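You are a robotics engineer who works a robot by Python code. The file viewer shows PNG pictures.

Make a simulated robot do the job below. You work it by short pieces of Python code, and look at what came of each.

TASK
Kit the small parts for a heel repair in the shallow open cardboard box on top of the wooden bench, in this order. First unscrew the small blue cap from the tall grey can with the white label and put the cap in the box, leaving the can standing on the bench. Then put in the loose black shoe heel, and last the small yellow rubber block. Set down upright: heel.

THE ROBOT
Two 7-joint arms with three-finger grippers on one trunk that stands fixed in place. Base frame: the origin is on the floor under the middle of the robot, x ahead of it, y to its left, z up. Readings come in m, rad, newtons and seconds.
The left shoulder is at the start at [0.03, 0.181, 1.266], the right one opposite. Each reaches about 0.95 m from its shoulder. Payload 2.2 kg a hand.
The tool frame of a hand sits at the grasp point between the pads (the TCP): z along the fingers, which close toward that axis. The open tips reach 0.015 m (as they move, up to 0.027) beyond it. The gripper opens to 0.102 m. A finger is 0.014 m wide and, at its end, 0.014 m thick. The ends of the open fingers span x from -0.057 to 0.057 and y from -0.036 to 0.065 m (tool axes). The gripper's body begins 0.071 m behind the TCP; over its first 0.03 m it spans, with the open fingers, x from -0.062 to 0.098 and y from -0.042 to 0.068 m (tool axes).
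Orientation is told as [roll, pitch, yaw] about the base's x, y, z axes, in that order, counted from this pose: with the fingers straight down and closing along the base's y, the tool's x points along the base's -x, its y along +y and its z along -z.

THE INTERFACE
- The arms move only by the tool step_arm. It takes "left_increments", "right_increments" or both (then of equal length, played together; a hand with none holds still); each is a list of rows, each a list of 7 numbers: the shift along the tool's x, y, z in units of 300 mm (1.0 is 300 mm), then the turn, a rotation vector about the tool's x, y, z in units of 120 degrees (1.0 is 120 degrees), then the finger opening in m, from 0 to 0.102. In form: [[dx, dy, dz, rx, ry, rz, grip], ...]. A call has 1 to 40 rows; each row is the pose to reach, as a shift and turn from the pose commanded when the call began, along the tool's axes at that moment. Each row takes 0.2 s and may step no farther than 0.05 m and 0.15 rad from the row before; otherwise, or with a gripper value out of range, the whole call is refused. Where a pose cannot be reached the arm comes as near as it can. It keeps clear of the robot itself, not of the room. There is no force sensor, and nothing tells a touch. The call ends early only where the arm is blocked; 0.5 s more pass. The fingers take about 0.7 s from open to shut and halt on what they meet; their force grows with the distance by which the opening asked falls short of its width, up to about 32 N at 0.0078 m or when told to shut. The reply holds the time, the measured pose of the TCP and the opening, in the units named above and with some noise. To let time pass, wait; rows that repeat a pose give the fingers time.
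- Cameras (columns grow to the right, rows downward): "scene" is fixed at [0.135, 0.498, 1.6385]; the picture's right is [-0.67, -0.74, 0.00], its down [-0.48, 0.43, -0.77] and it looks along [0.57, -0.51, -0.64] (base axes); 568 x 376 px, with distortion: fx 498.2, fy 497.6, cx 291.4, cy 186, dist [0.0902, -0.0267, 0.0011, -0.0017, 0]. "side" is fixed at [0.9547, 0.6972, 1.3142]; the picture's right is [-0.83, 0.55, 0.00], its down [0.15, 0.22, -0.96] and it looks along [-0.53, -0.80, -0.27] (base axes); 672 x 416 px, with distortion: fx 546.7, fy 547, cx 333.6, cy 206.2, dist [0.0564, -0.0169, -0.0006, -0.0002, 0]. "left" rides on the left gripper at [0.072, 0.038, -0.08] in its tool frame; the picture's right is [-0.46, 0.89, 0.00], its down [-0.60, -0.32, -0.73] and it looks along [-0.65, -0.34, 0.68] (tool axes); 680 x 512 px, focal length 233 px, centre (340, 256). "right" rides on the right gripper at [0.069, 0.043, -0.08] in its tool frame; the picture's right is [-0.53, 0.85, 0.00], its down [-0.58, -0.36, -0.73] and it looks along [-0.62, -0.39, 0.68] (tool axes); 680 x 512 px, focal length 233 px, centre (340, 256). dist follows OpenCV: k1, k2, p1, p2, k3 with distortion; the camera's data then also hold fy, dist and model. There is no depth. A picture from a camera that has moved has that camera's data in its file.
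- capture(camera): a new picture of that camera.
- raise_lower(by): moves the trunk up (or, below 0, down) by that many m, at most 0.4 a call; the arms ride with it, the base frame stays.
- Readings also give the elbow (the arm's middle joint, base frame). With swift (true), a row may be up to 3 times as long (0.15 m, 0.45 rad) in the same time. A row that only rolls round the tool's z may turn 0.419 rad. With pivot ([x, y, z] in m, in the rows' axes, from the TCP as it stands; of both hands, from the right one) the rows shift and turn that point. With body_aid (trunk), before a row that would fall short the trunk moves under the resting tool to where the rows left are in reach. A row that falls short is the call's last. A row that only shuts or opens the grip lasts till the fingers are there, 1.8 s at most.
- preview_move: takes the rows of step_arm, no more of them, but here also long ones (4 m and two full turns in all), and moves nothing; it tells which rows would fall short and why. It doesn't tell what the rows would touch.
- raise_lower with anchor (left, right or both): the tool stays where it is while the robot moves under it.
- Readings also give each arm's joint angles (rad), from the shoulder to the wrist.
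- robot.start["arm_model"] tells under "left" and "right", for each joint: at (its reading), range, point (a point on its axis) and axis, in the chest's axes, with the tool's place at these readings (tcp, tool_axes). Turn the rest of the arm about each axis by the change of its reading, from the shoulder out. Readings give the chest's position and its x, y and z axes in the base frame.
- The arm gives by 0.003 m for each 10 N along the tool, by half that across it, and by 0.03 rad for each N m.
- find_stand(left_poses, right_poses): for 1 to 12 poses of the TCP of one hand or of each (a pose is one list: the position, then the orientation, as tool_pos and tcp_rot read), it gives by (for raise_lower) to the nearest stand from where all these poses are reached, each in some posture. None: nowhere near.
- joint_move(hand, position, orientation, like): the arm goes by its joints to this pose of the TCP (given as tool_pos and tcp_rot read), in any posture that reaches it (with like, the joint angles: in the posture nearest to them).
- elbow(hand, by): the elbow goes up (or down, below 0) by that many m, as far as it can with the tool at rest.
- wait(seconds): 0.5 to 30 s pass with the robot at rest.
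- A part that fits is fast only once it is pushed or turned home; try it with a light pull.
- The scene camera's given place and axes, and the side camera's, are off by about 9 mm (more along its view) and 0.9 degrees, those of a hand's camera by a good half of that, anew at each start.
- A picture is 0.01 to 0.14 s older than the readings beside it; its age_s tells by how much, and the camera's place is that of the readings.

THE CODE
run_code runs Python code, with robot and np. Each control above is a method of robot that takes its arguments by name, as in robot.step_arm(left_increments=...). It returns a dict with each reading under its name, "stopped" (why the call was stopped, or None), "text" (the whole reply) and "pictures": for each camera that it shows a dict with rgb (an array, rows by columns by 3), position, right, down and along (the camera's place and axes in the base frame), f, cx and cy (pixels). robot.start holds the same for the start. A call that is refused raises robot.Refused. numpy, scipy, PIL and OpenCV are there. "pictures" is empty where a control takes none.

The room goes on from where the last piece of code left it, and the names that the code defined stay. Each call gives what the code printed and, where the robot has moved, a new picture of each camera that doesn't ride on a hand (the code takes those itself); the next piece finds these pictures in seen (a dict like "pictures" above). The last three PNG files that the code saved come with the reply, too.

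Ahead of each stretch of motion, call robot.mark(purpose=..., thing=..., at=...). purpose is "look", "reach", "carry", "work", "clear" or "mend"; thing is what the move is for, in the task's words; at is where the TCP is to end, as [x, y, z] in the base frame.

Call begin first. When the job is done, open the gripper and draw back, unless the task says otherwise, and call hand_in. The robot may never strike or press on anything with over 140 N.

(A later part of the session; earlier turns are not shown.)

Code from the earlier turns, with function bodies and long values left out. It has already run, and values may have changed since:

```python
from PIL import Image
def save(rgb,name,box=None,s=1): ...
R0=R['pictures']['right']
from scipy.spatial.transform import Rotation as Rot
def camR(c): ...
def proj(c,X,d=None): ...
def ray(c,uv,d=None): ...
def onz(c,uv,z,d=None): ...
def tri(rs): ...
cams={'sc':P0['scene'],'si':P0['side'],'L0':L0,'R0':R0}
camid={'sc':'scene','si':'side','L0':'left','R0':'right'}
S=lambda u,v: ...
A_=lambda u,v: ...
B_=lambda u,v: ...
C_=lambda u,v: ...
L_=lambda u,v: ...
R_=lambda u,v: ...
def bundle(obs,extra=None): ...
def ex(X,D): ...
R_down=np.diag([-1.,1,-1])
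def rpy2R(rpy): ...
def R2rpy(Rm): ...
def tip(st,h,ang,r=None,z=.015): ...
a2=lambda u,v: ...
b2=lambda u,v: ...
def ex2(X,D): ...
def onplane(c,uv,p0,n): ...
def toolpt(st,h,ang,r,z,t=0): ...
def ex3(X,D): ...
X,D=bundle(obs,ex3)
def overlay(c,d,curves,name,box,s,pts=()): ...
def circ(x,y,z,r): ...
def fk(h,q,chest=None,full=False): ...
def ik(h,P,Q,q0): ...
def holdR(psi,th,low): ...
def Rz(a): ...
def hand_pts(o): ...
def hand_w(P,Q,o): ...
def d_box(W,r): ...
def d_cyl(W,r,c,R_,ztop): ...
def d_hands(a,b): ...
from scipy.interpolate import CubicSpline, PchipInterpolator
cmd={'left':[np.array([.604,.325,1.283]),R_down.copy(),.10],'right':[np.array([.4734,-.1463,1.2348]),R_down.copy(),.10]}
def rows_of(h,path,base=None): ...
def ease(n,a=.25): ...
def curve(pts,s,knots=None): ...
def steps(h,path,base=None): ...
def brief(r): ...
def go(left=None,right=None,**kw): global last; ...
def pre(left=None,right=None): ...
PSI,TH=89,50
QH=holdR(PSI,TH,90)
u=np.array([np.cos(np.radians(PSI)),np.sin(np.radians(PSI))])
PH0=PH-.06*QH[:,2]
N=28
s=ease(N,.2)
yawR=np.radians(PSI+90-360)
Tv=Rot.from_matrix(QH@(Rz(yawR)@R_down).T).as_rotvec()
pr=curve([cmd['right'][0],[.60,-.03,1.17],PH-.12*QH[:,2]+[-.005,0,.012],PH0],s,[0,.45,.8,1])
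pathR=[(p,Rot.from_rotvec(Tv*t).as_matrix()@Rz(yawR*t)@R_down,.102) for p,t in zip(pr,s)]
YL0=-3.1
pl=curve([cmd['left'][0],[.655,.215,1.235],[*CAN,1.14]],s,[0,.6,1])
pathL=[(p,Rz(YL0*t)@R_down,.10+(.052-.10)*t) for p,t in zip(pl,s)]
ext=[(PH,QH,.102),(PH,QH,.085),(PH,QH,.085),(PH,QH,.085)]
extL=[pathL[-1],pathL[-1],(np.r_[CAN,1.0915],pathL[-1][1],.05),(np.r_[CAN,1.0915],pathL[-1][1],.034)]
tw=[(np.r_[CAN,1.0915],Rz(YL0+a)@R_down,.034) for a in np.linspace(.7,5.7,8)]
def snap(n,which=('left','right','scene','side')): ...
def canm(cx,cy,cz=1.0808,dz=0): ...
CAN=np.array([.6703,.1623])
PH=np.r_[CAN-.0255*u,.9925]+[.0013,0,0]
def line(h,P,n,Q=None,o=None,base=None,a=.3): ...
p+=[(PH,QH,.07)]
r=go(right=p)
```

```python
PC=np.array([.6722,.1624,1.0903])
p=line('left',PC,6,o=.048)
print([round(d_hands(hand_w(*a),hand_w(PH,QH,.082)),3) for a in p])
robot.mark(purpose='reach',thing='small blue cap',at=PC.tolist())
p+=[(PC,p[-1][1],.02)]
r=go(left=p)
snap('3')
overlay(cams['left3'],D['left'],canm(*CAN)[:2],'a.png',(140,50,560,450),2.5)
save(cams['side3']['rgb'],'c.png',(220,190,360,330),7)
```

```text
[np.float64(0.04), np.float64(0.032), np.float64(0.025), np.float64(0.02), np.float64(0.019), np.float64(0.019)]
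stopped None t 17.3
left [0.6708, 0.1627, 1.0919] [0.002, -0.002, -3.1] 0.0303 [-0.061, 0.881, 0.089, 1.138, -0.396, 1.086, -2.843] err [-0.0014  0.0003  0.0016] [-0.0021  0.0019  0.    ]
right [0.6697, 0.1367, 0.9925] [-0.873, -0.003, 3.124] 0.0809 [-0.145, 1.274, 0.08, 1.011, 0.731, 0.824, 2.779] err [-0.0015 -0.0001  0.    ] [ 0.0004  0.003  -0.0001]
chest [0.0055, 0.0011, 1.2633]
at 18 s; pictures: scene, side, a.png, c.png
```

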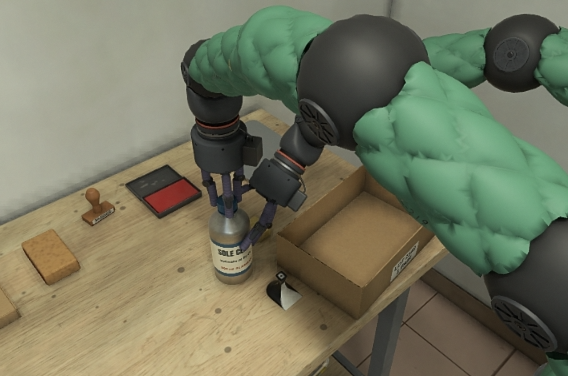

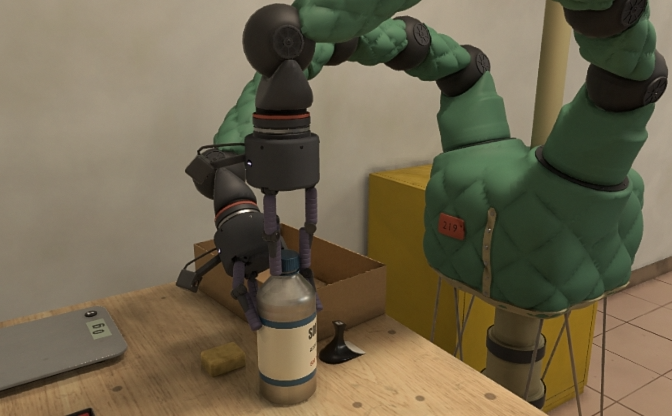

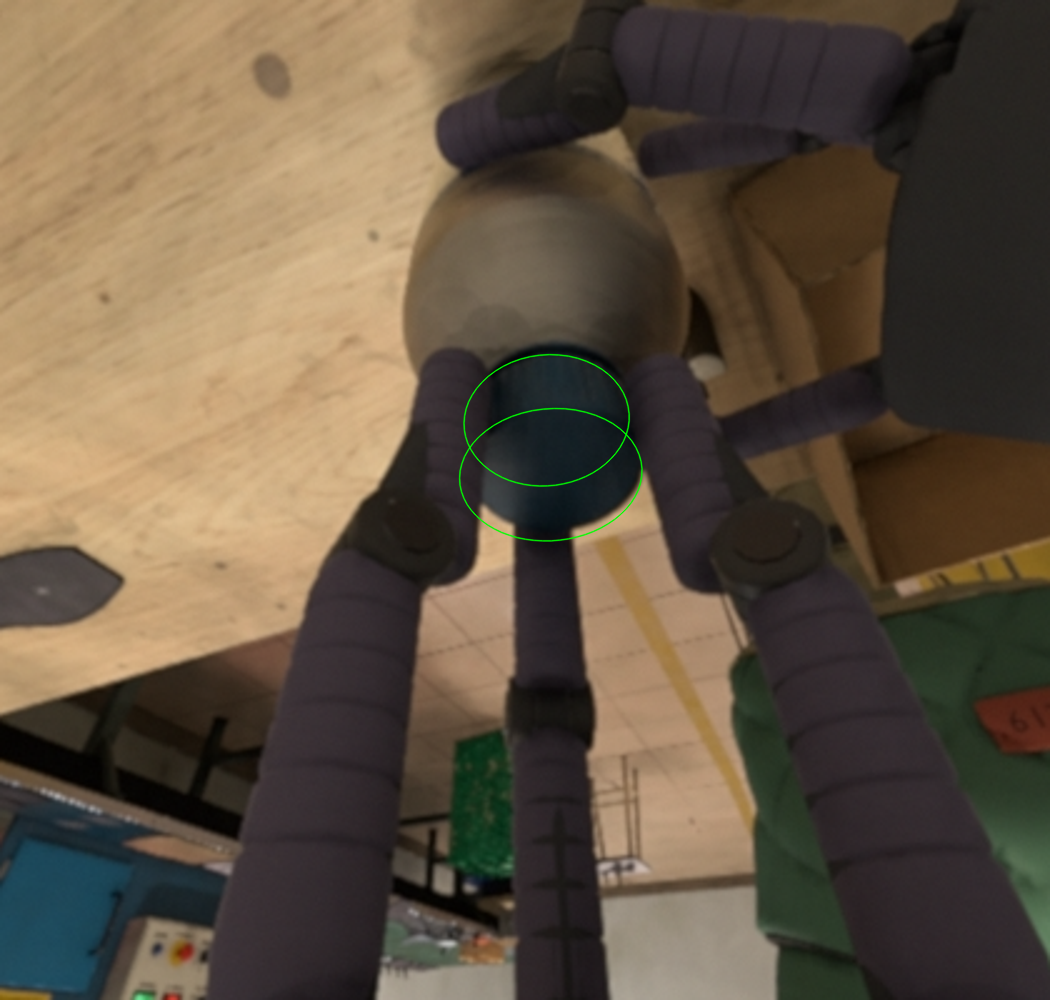

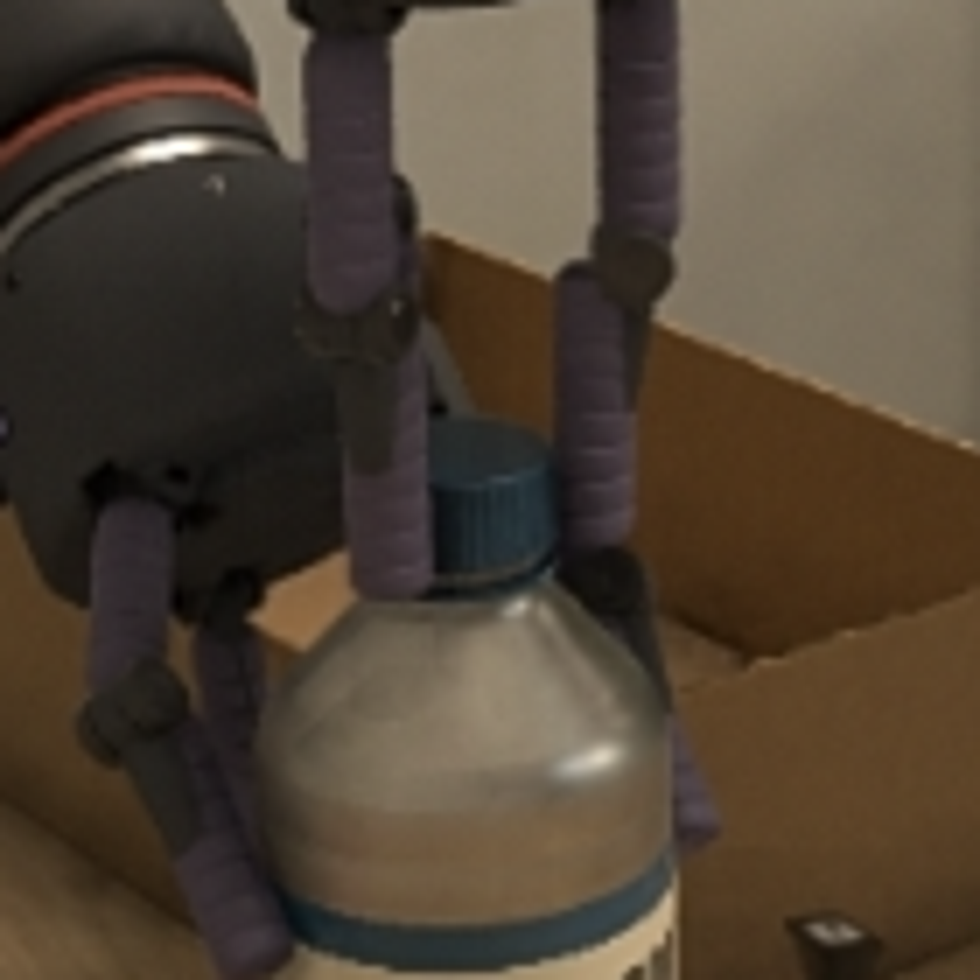

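```python
robot.mark(purpose='work',thing='small blue cap',at=PC.tolist())
def twist(a,n,rise):
    P,Q,o=cmd['left'];return [(P+[0,0,rise*t],Rz(a*t)@Q,o) for t in np.arange(1,n+1)/n]
r=go(left=twist(1.1,8,.0004))
snap('4')
def side_by(names,box,s,name):
    ims=[np.array(Image.fromarray(np.asarray(cams[n]['rgb']).astype(np.uint8)).crop(box).resize((int((box[2]-box[0])*s),int((box[3]-box[1])*s)),Image.BICUBIC)) for n in names]
    Image.fromarray(np.hstack(ims)).save(name)
side_by(['side3','side4'],(235,220,345,410),6,'a.png')
side_by(['scene3','scene4'],(190,170,290,300),6,'b.png')
side_by(['left3','left4'],(240,80,480,320),3,'c.png')
```

```text
stopped None t 20.7
left [0.6694, 0.1629, 1.0922] [0.006, -0.005, -1.997] 0.0303 [-0.059, 0.853, 0.133, 1.122, -0.393, 1.079, -1.745] err [-0.0028  0.0005  0.0015] [-0.007  -0.0034  0.003 ]
right [0.6694, 0.1367, 0.9925] [-0.873, 0.0, 3.127] 0.0809 [-0.145, 1.274, 0.082, 1.011, 0.735, 0.826, 2.773] err [-0.0018 -0.0001  0.    ] [ 0.0003 -0.      0.0029]
chest [0.0057, 0.0009, 1.2633]
at 21 s; pictures: scene, side, a.png, b.png, c.png
```

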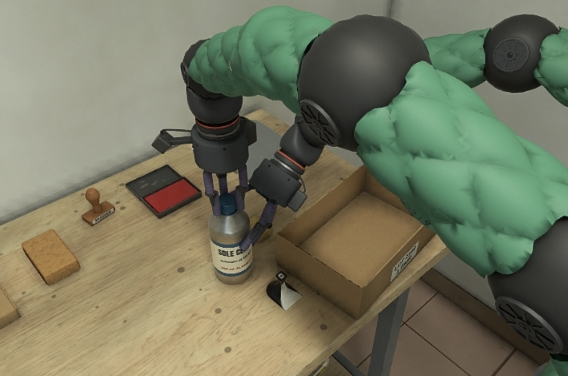

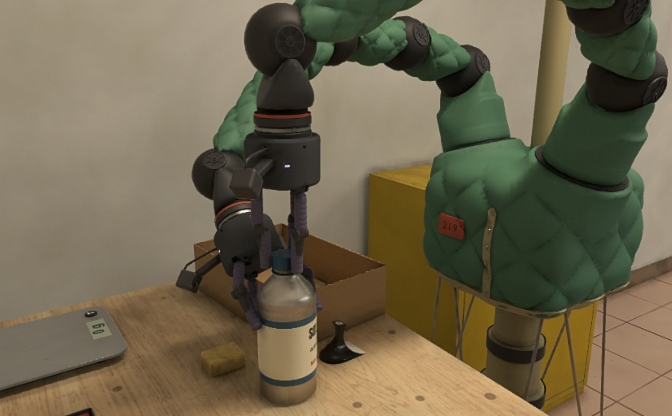

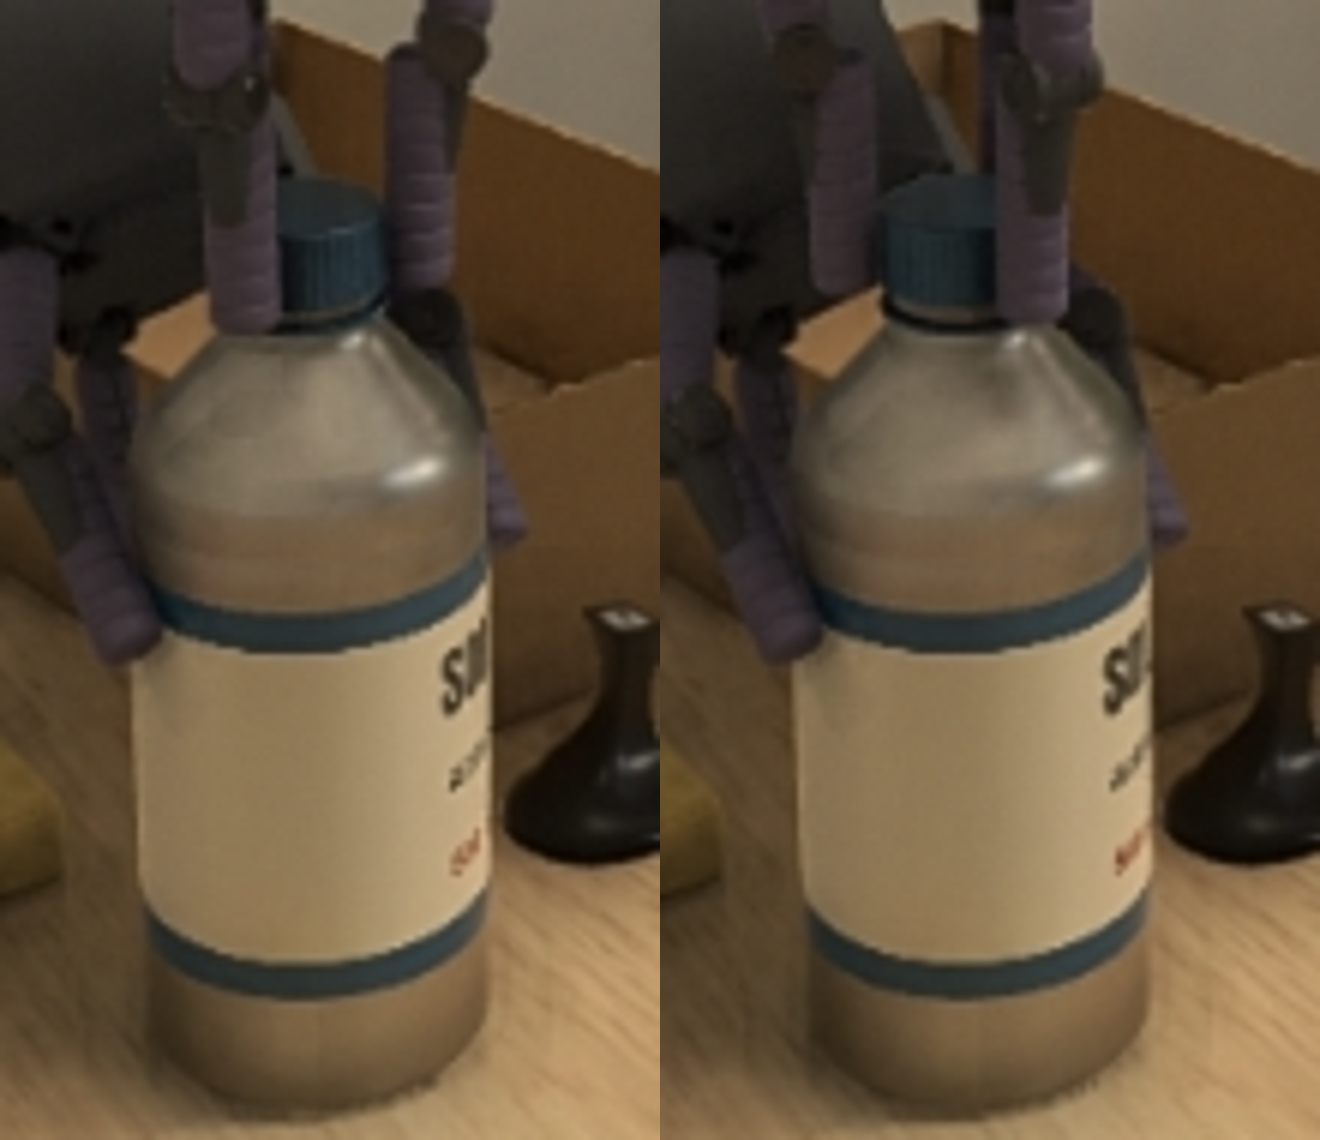

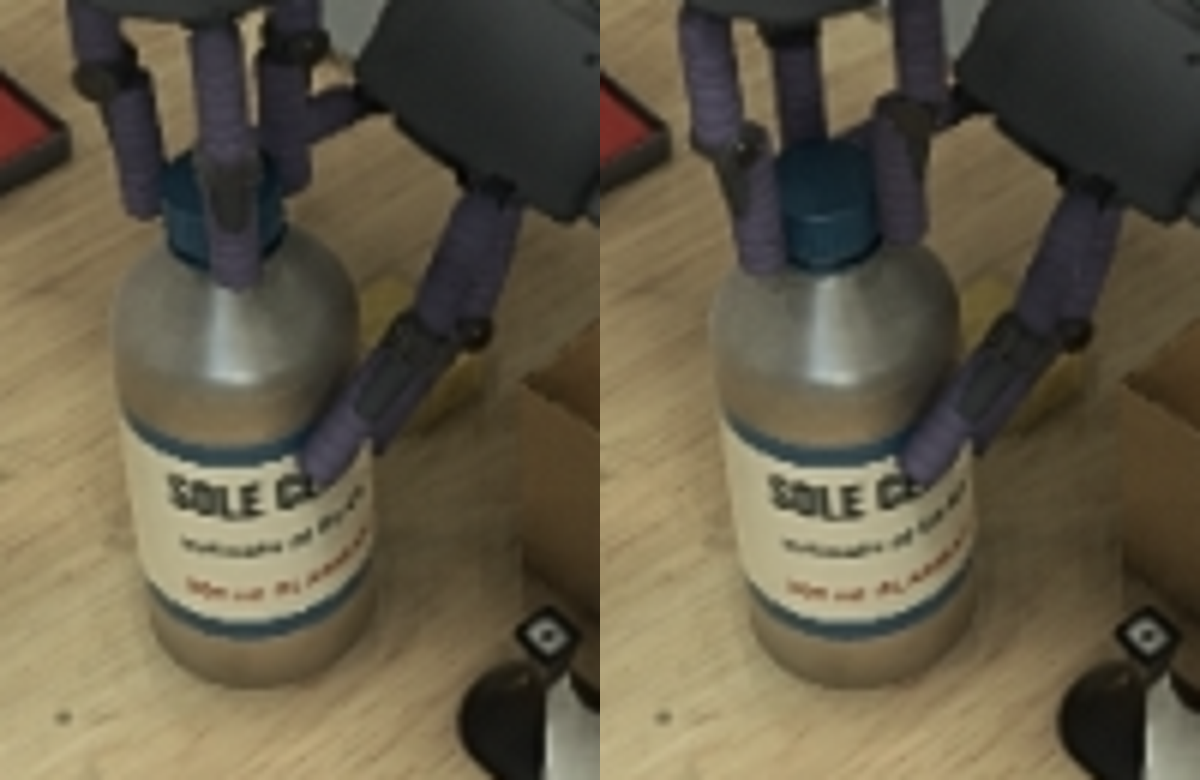

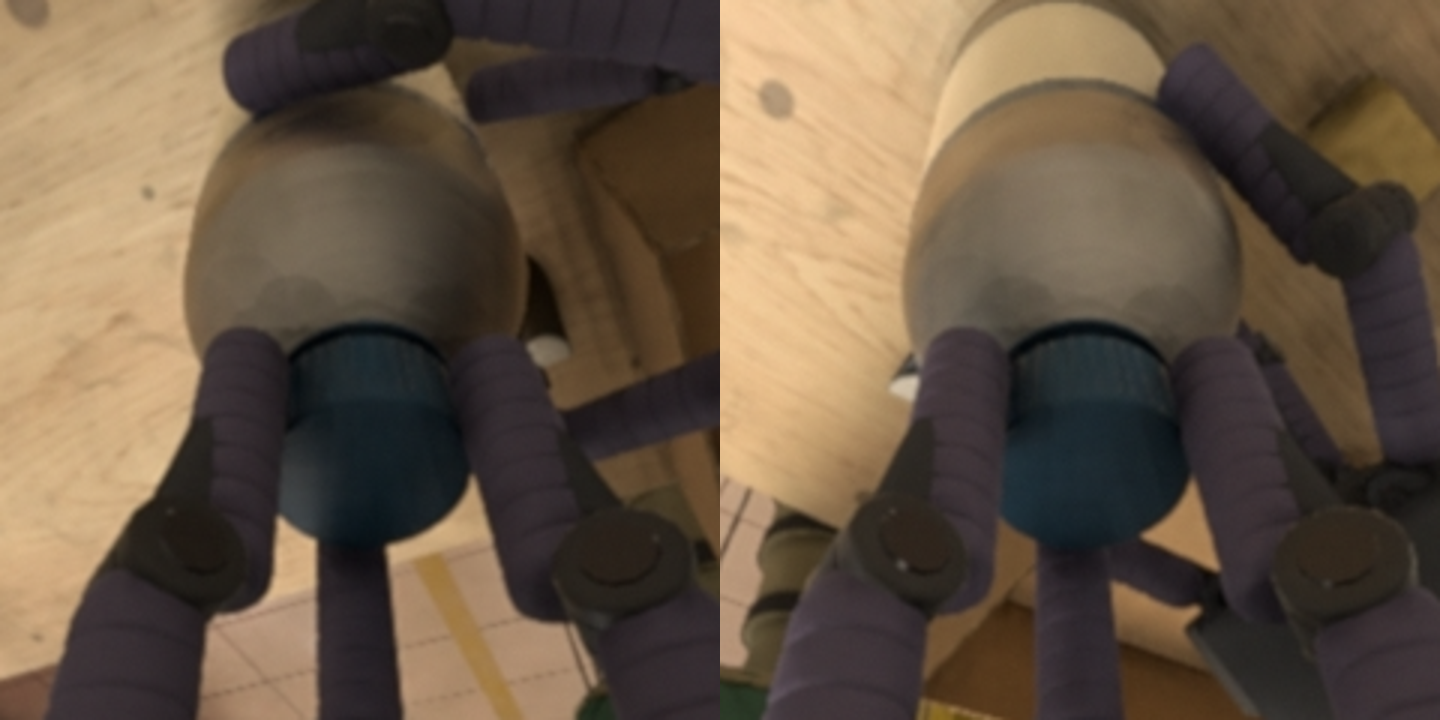

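```python
p=twist(4.6,32,.0022)
pre(left=p)
r=go(left=p)
snap('5')
side_by(['side3','side5'],(235,220,345,410),6,'a.png')
side_by(['scene3','scene5'],(190,170,290,300),6,'b.png')
side_by(['left3','left5'],(240,80,480,320),3,'c.png')
```

```text
every row is in reach
stopped None t 30.6
left [0.669, 0.1617, 1.0958] [0.004, 0.001, 2.596] 0.0296 [-0.059, 0.803, 0.258, 1.03, -0.389, 1.101, 2.843] err [-0.0032 -0.0007  0.0029] [-0.0039  0.0012 -0.004 ]
right [0.6693, 0.1368, 0.9924] [-0.875, -0.003, 3.125] 0.0804 [-0.141, 1.279, 0.082, 1.007, 0.738, 0.826, 2.768] err [-0.0019 -0.     -0.0001] [0.0024 0.003  0.0009]
chest [0.0046, 0.0006, 1.267]
at 31 s; pictures: scene, side, a.png, b.png, c.png
```

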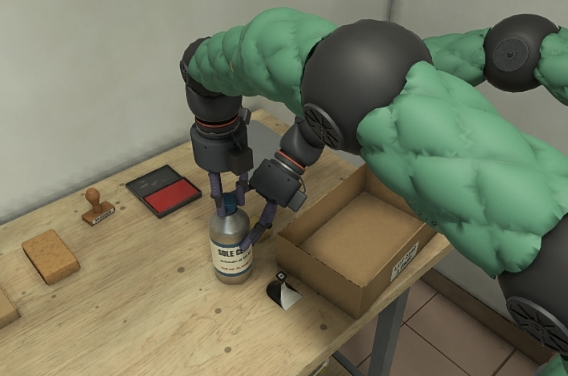

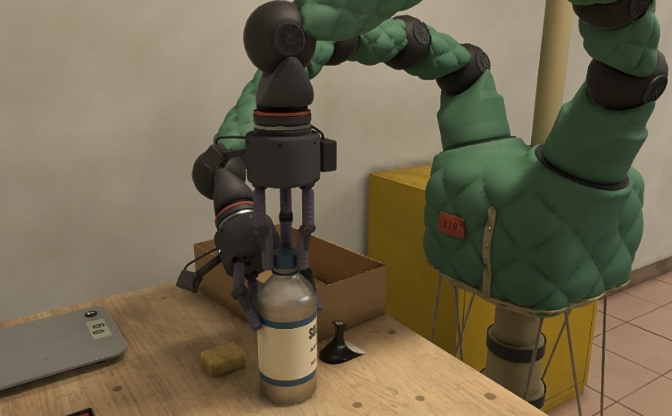

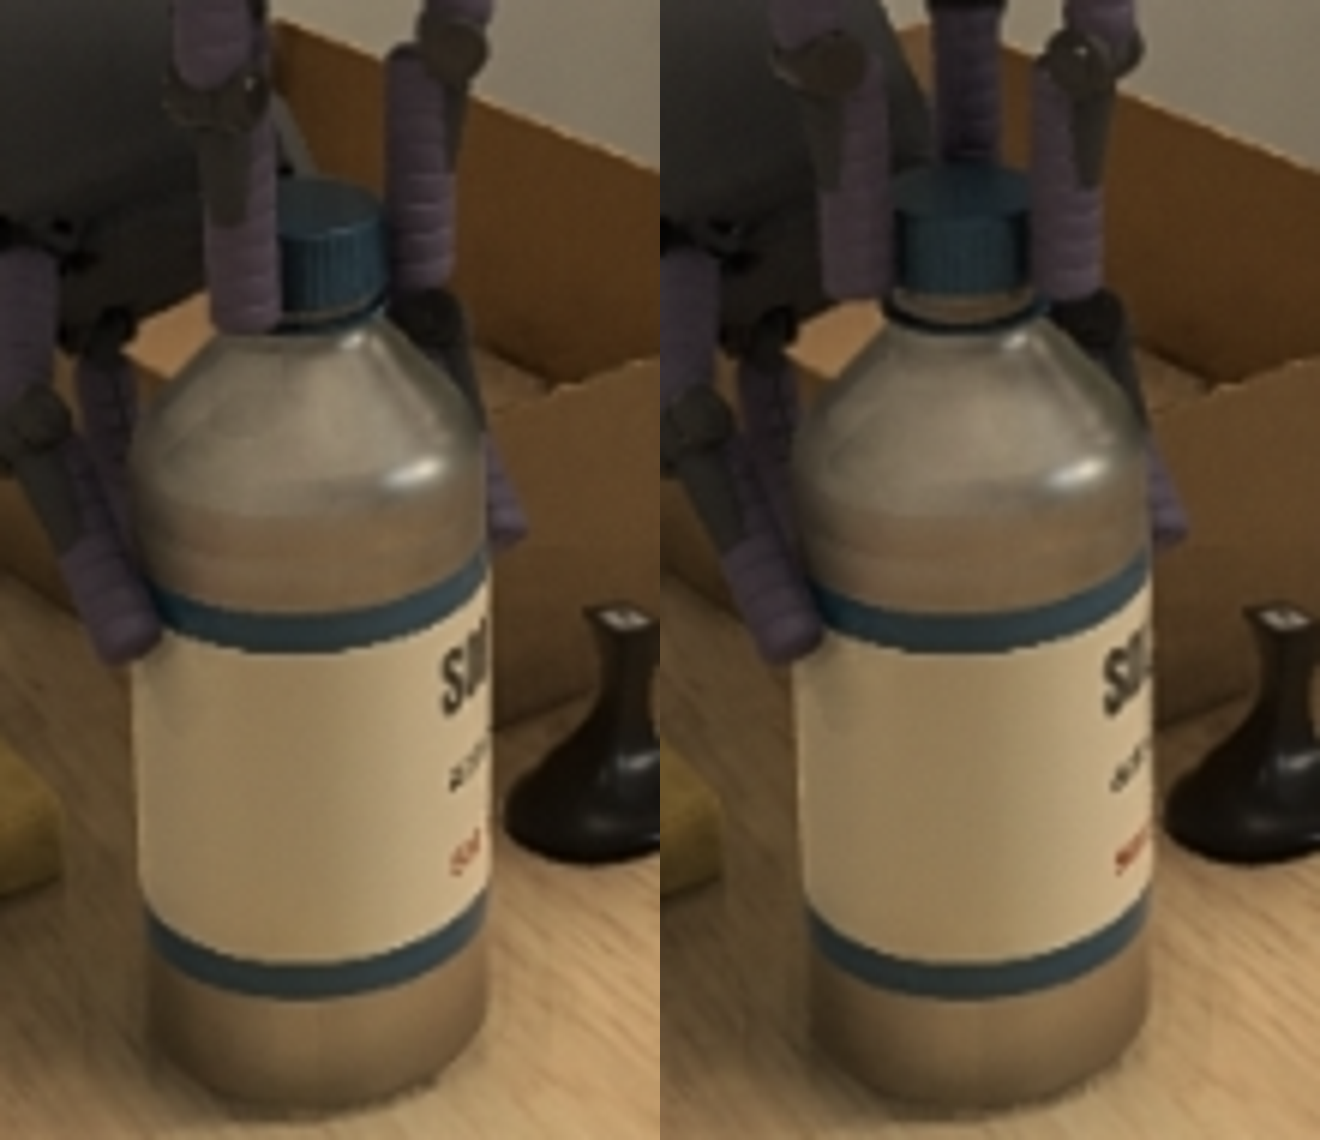

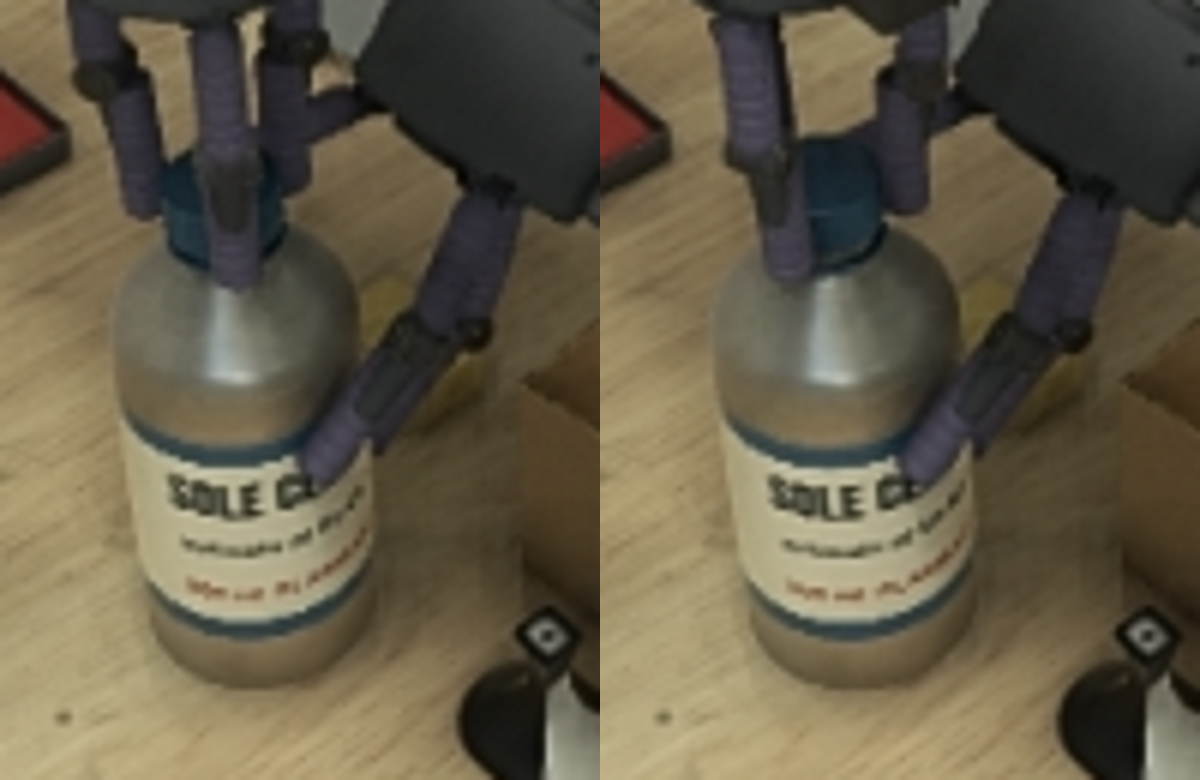

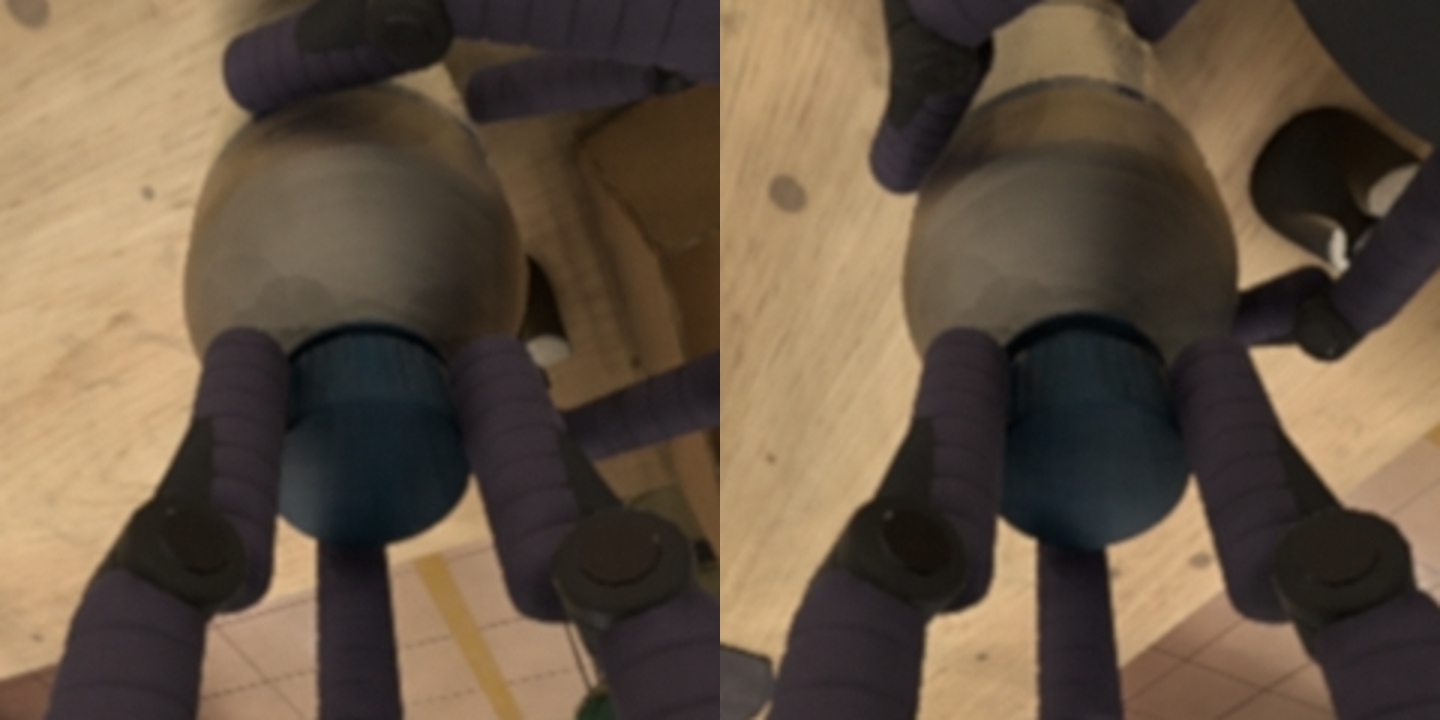

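```python
r=go(left=line('left',cmd['left'][0]+[-.0005,0,.005],3))
snap('6')
side_by(['side5','side6'],(235,220,345,410),6,'a.png')
side_by(['right5','right6'],(150,30,480,400),2,'b.png')
```

```text
stopped None t 34.5
left [0.6685, 0.1617, 1.1] [0.006, 0.001, 2.596] 0.0296 [-0.061, 0.796, 0.257, 1.031, -0.387, 1.107, 2.841] err [-0.0032 -0.0007  0.0021] [-0.0057  0.0022 -0.004 ]
right [0.6693, 0.1369, 0.9924] [-0.875, -0.003, 3.125] 0.0804 [-0.143, 1.279, 0.082, 1.007, 0.737, 0.826, 2.772] err [-0.0019  0.0001 -0.0001] [0.0024 0.003  0.0009]
chest [0.0047, 0.0005, 1.267]
at 35 s; pictures: scene, side, a.png, b.png
```

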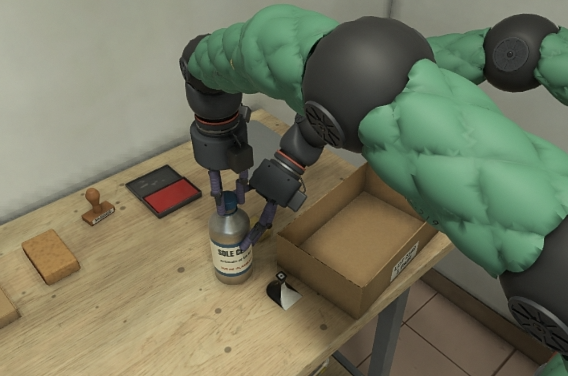

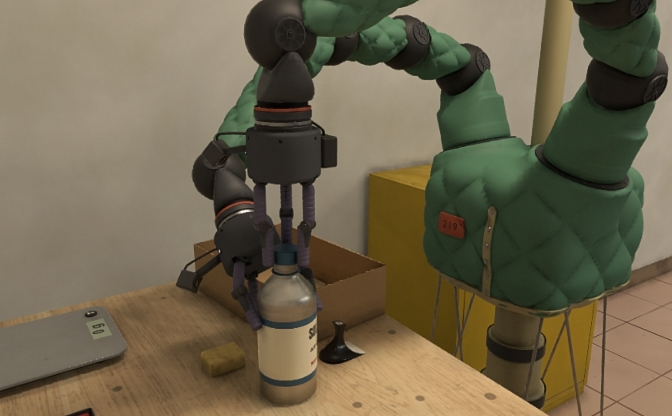

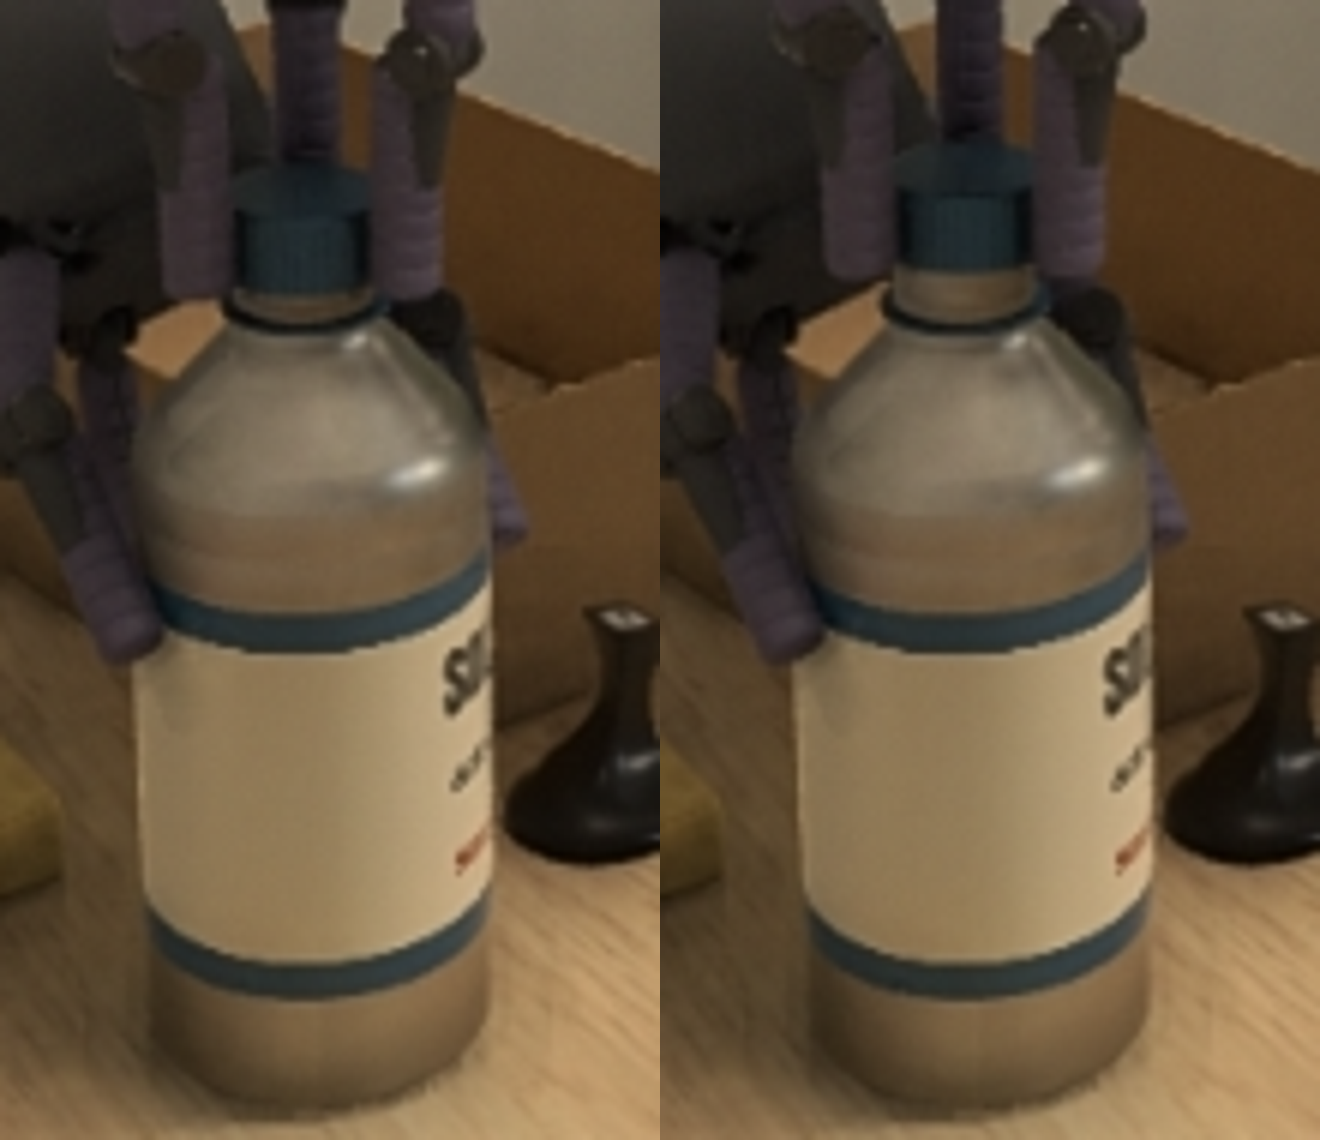

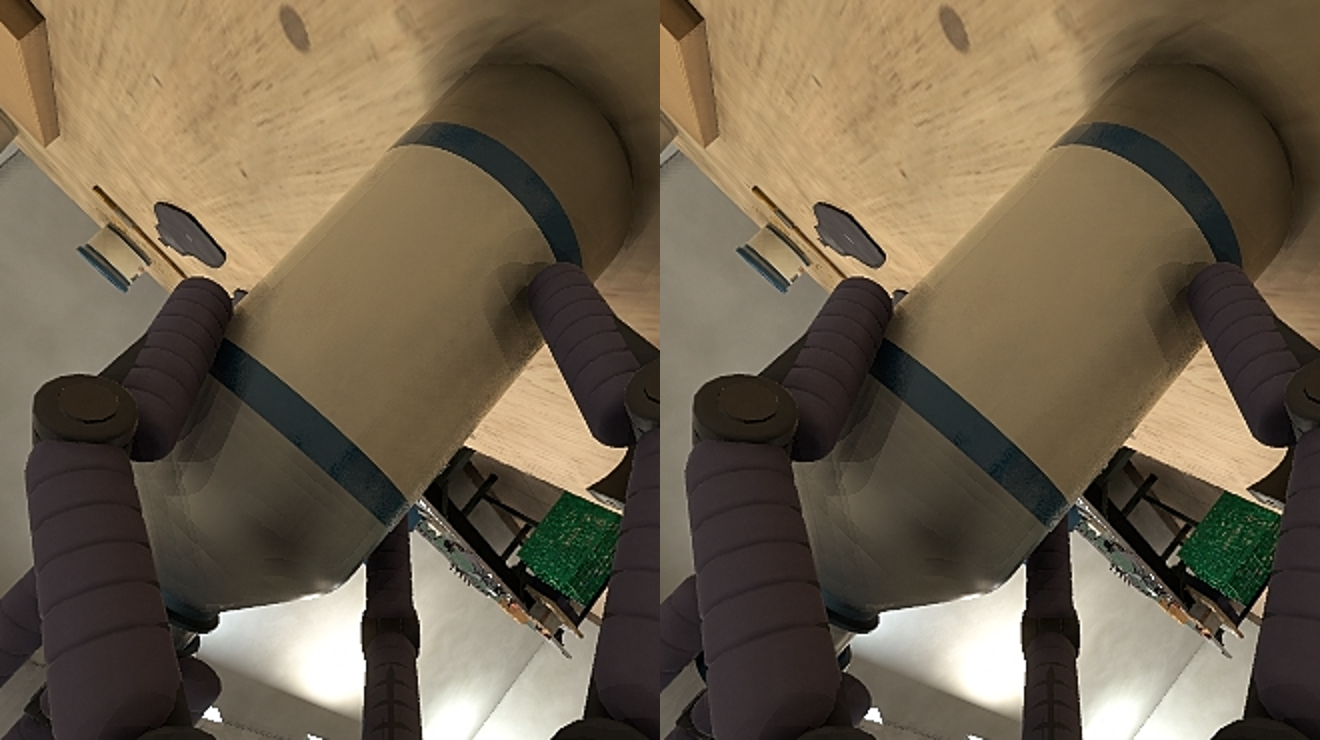

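```python
print('room corner',onz(R0,(306,220),0,D['right']),onz(R0,(110,5),0,D['right']))
robot.mark(purpose='carry',thing='small blue cap',at=(cmd['left'][0]+[0,0,.04]).tolist())
r=go(left=line('left',cmd['left'][0]+[0,0,.04],6))
snap('7')
side_by(['side6','side7'],(235,190,345,410),5,'a.png')
# plan right retreat
PR=np.array([.52,-.31,1.2])
N=20;s=ease(N,.25)
pr=curve([PH,PH-.06*QH[:,2],PH-.15*QH[:,2]+[-.005,0,.005],PR],s)
w=np.clip((s-.2)/.8,0,1)
pathR=[(PH,QH,.102)]+[(p,Rot.from_rotvec(Tv*(1-t)).as_matrix()@Rz(yawR+t*np.radians(65))@R_down,.102) for p,t in zip(pr,w)]
print(steps('right',pathR))
for b in pathR:
    hr=hand_w(*b);print(b[0],'box %.3f can %.3f hands %.3f'%(d_box(*hr),d_cyl(*hr,CAN,.036,1.05),d_hands(hand_w(*cmd['left']),hr)))
pre(right=pathR)
```

```text
room corner [ 1.1568 -0.8476  0.    ] [-0.0604 -0.8408  0.    ]
stopped None t 37.1
left [0.6694, 0.161, 1.1405] [0.006, 0.001, 2.596] 0.0308 [-0.084, 0.764, 0.229, 1.023, -0.374, 1.18, 2.833] err [-0.0023 -0.0014  0.0026] [-0.0057  0.0022 -0.004 ]
right [0.6694, 0.1369, 0.9924] [-0.875, -0.005, 3.123] 0.0804 [-0.141, 1.281, 0.08, 1.005, 0.737, 0.827, 2.773] err [-0.0018  0.0001 -0.0001] [ 0.0024  0.005  -0.0011]
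chest [0.0044, 0.0006, 1.267]
(np.float64(0.036387088573792706), 0.11514530426966008)
[0.6712 0.1368 0.9925] box 0.029 can 0.005 hands 0.053
[0.6711 0.1316 0.9968] box 0.028 can 0.006 hands 0.054
[0.671  0.1216 1.005 ] box 0.027 can 0.008 hands 0.058
[0.6708 0.1071 1.0171] box 0.026 can 0.014 hands 0.067
[0.6703 0.0881 1.0335] box 0.029 can 0.026 hands 0.069
[0.6689 0.0654 1.0562] box 0.033 can 0.049 hands 0.069
[0.6664 0.0406 1.0806] box 0.050 can 0.077 hands 0.082
[0.6631 0.0143 1.0981] box 0.068 can 0.102 hands 0.073
[ 0.6582 -0.013   1.1127] box 0.083 can 0.127 hands 0.075
[ 0.6515 -0.0407  1.1268] box 0.099 can 0.152 hands 0.087
[ 0.6429 -0.069   1.1404] box 0.115 can 0.178 hands 0.106
[ 0.6326 -0.0978  1.1531] box 0.131 can 0.205 hands 0.129
[ 0.6205 -0.1272  1.1647] box 0.147 can 0.233 hands 0.155
[ 0.6067 -0.1573  1.1751] box 0.161 can 0.262 hands 0.185
[ 0.5914 -0.188   1.1839] box 0.176 can 0.292 hands 0.218
[ 0.5744 -0.2194  1.1911] box 0.189 can 0.325 hands 0.252
[ 0.5577 -0.2486  1.1959] box 0.202 can 0.355 hands 0.284
[ 0.5434 -0.2725  1.1985] box 0.203 can 0.381 hands 0.302
[ 0.5321 -0.2908  1.1996] box 0.204 can 0.401 hands 0.316
[ 0.5242 -0.3034  1.2   ] box 0.204 can 0.415 hands 0.326
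[ 0.52 -0.31  1.2 ] box 0.204 can 0.423 hands 0.332
every row is in reach
at 38 s; pictures: scene, side, a.png
```

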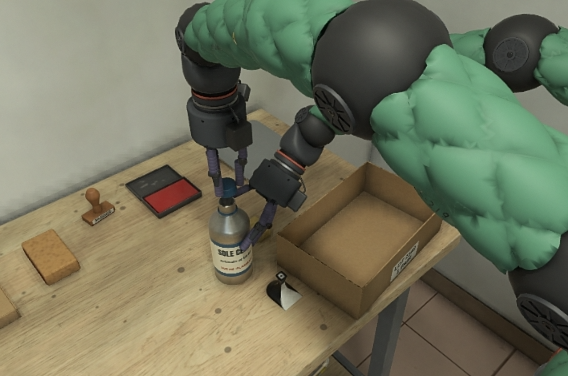

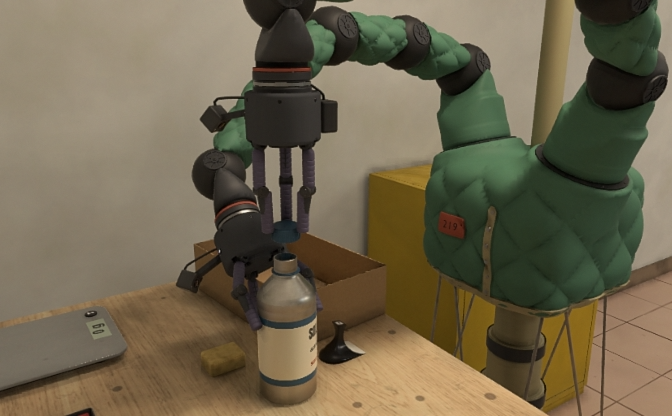

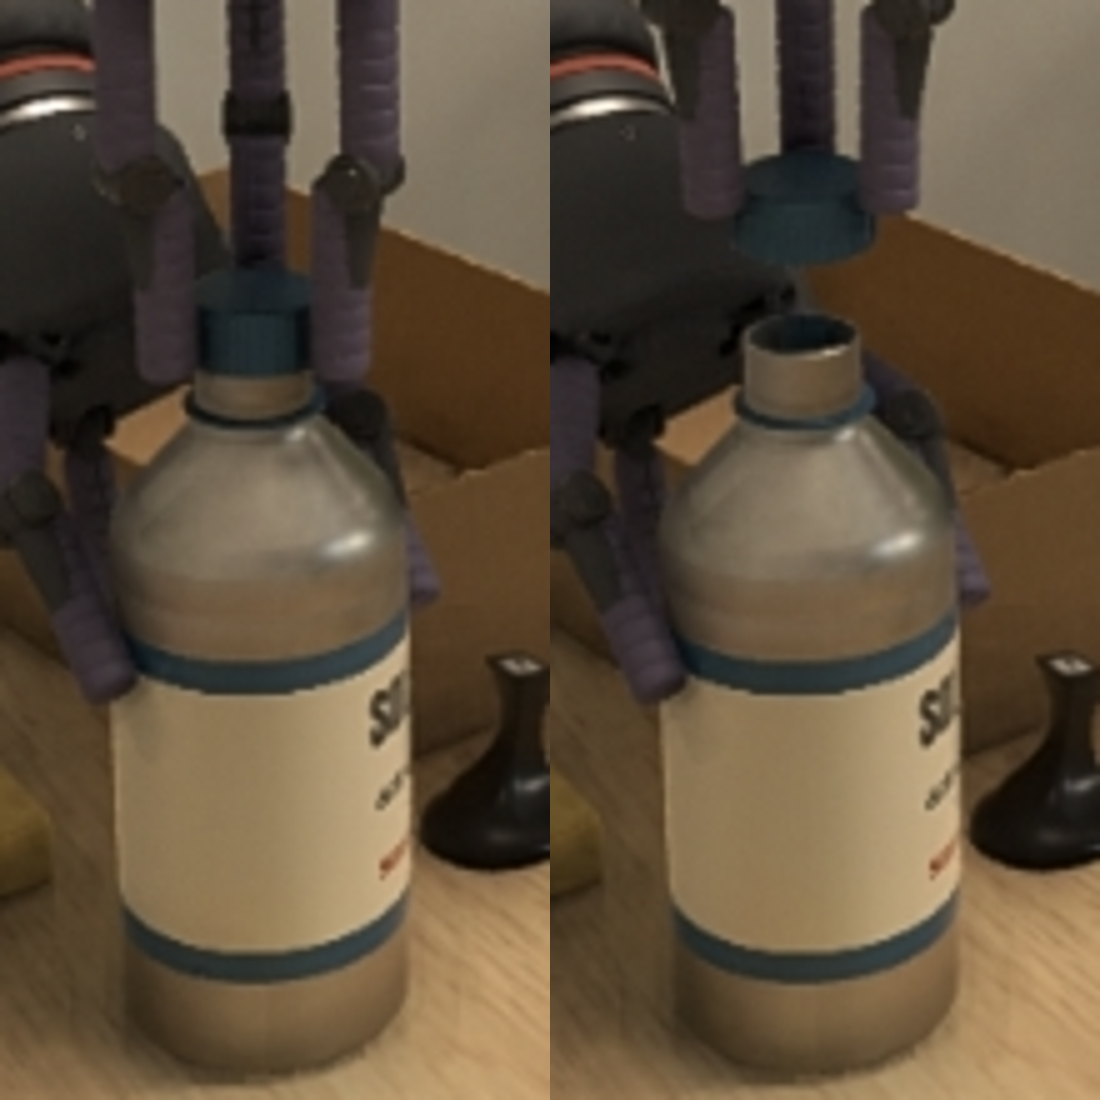

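```python
snap('8')
side_by(['side7','side8'],(255,205,320,285),10,'a.png')
side_by(['left6','left7','left8'],(280,150,440,290),3.5,'b.png')
side_by(['scene6','scene8'],(200,160,260,225),10,'c.png')
```

```text
at 41 s; pictures: a.png, b.png, c.png
```

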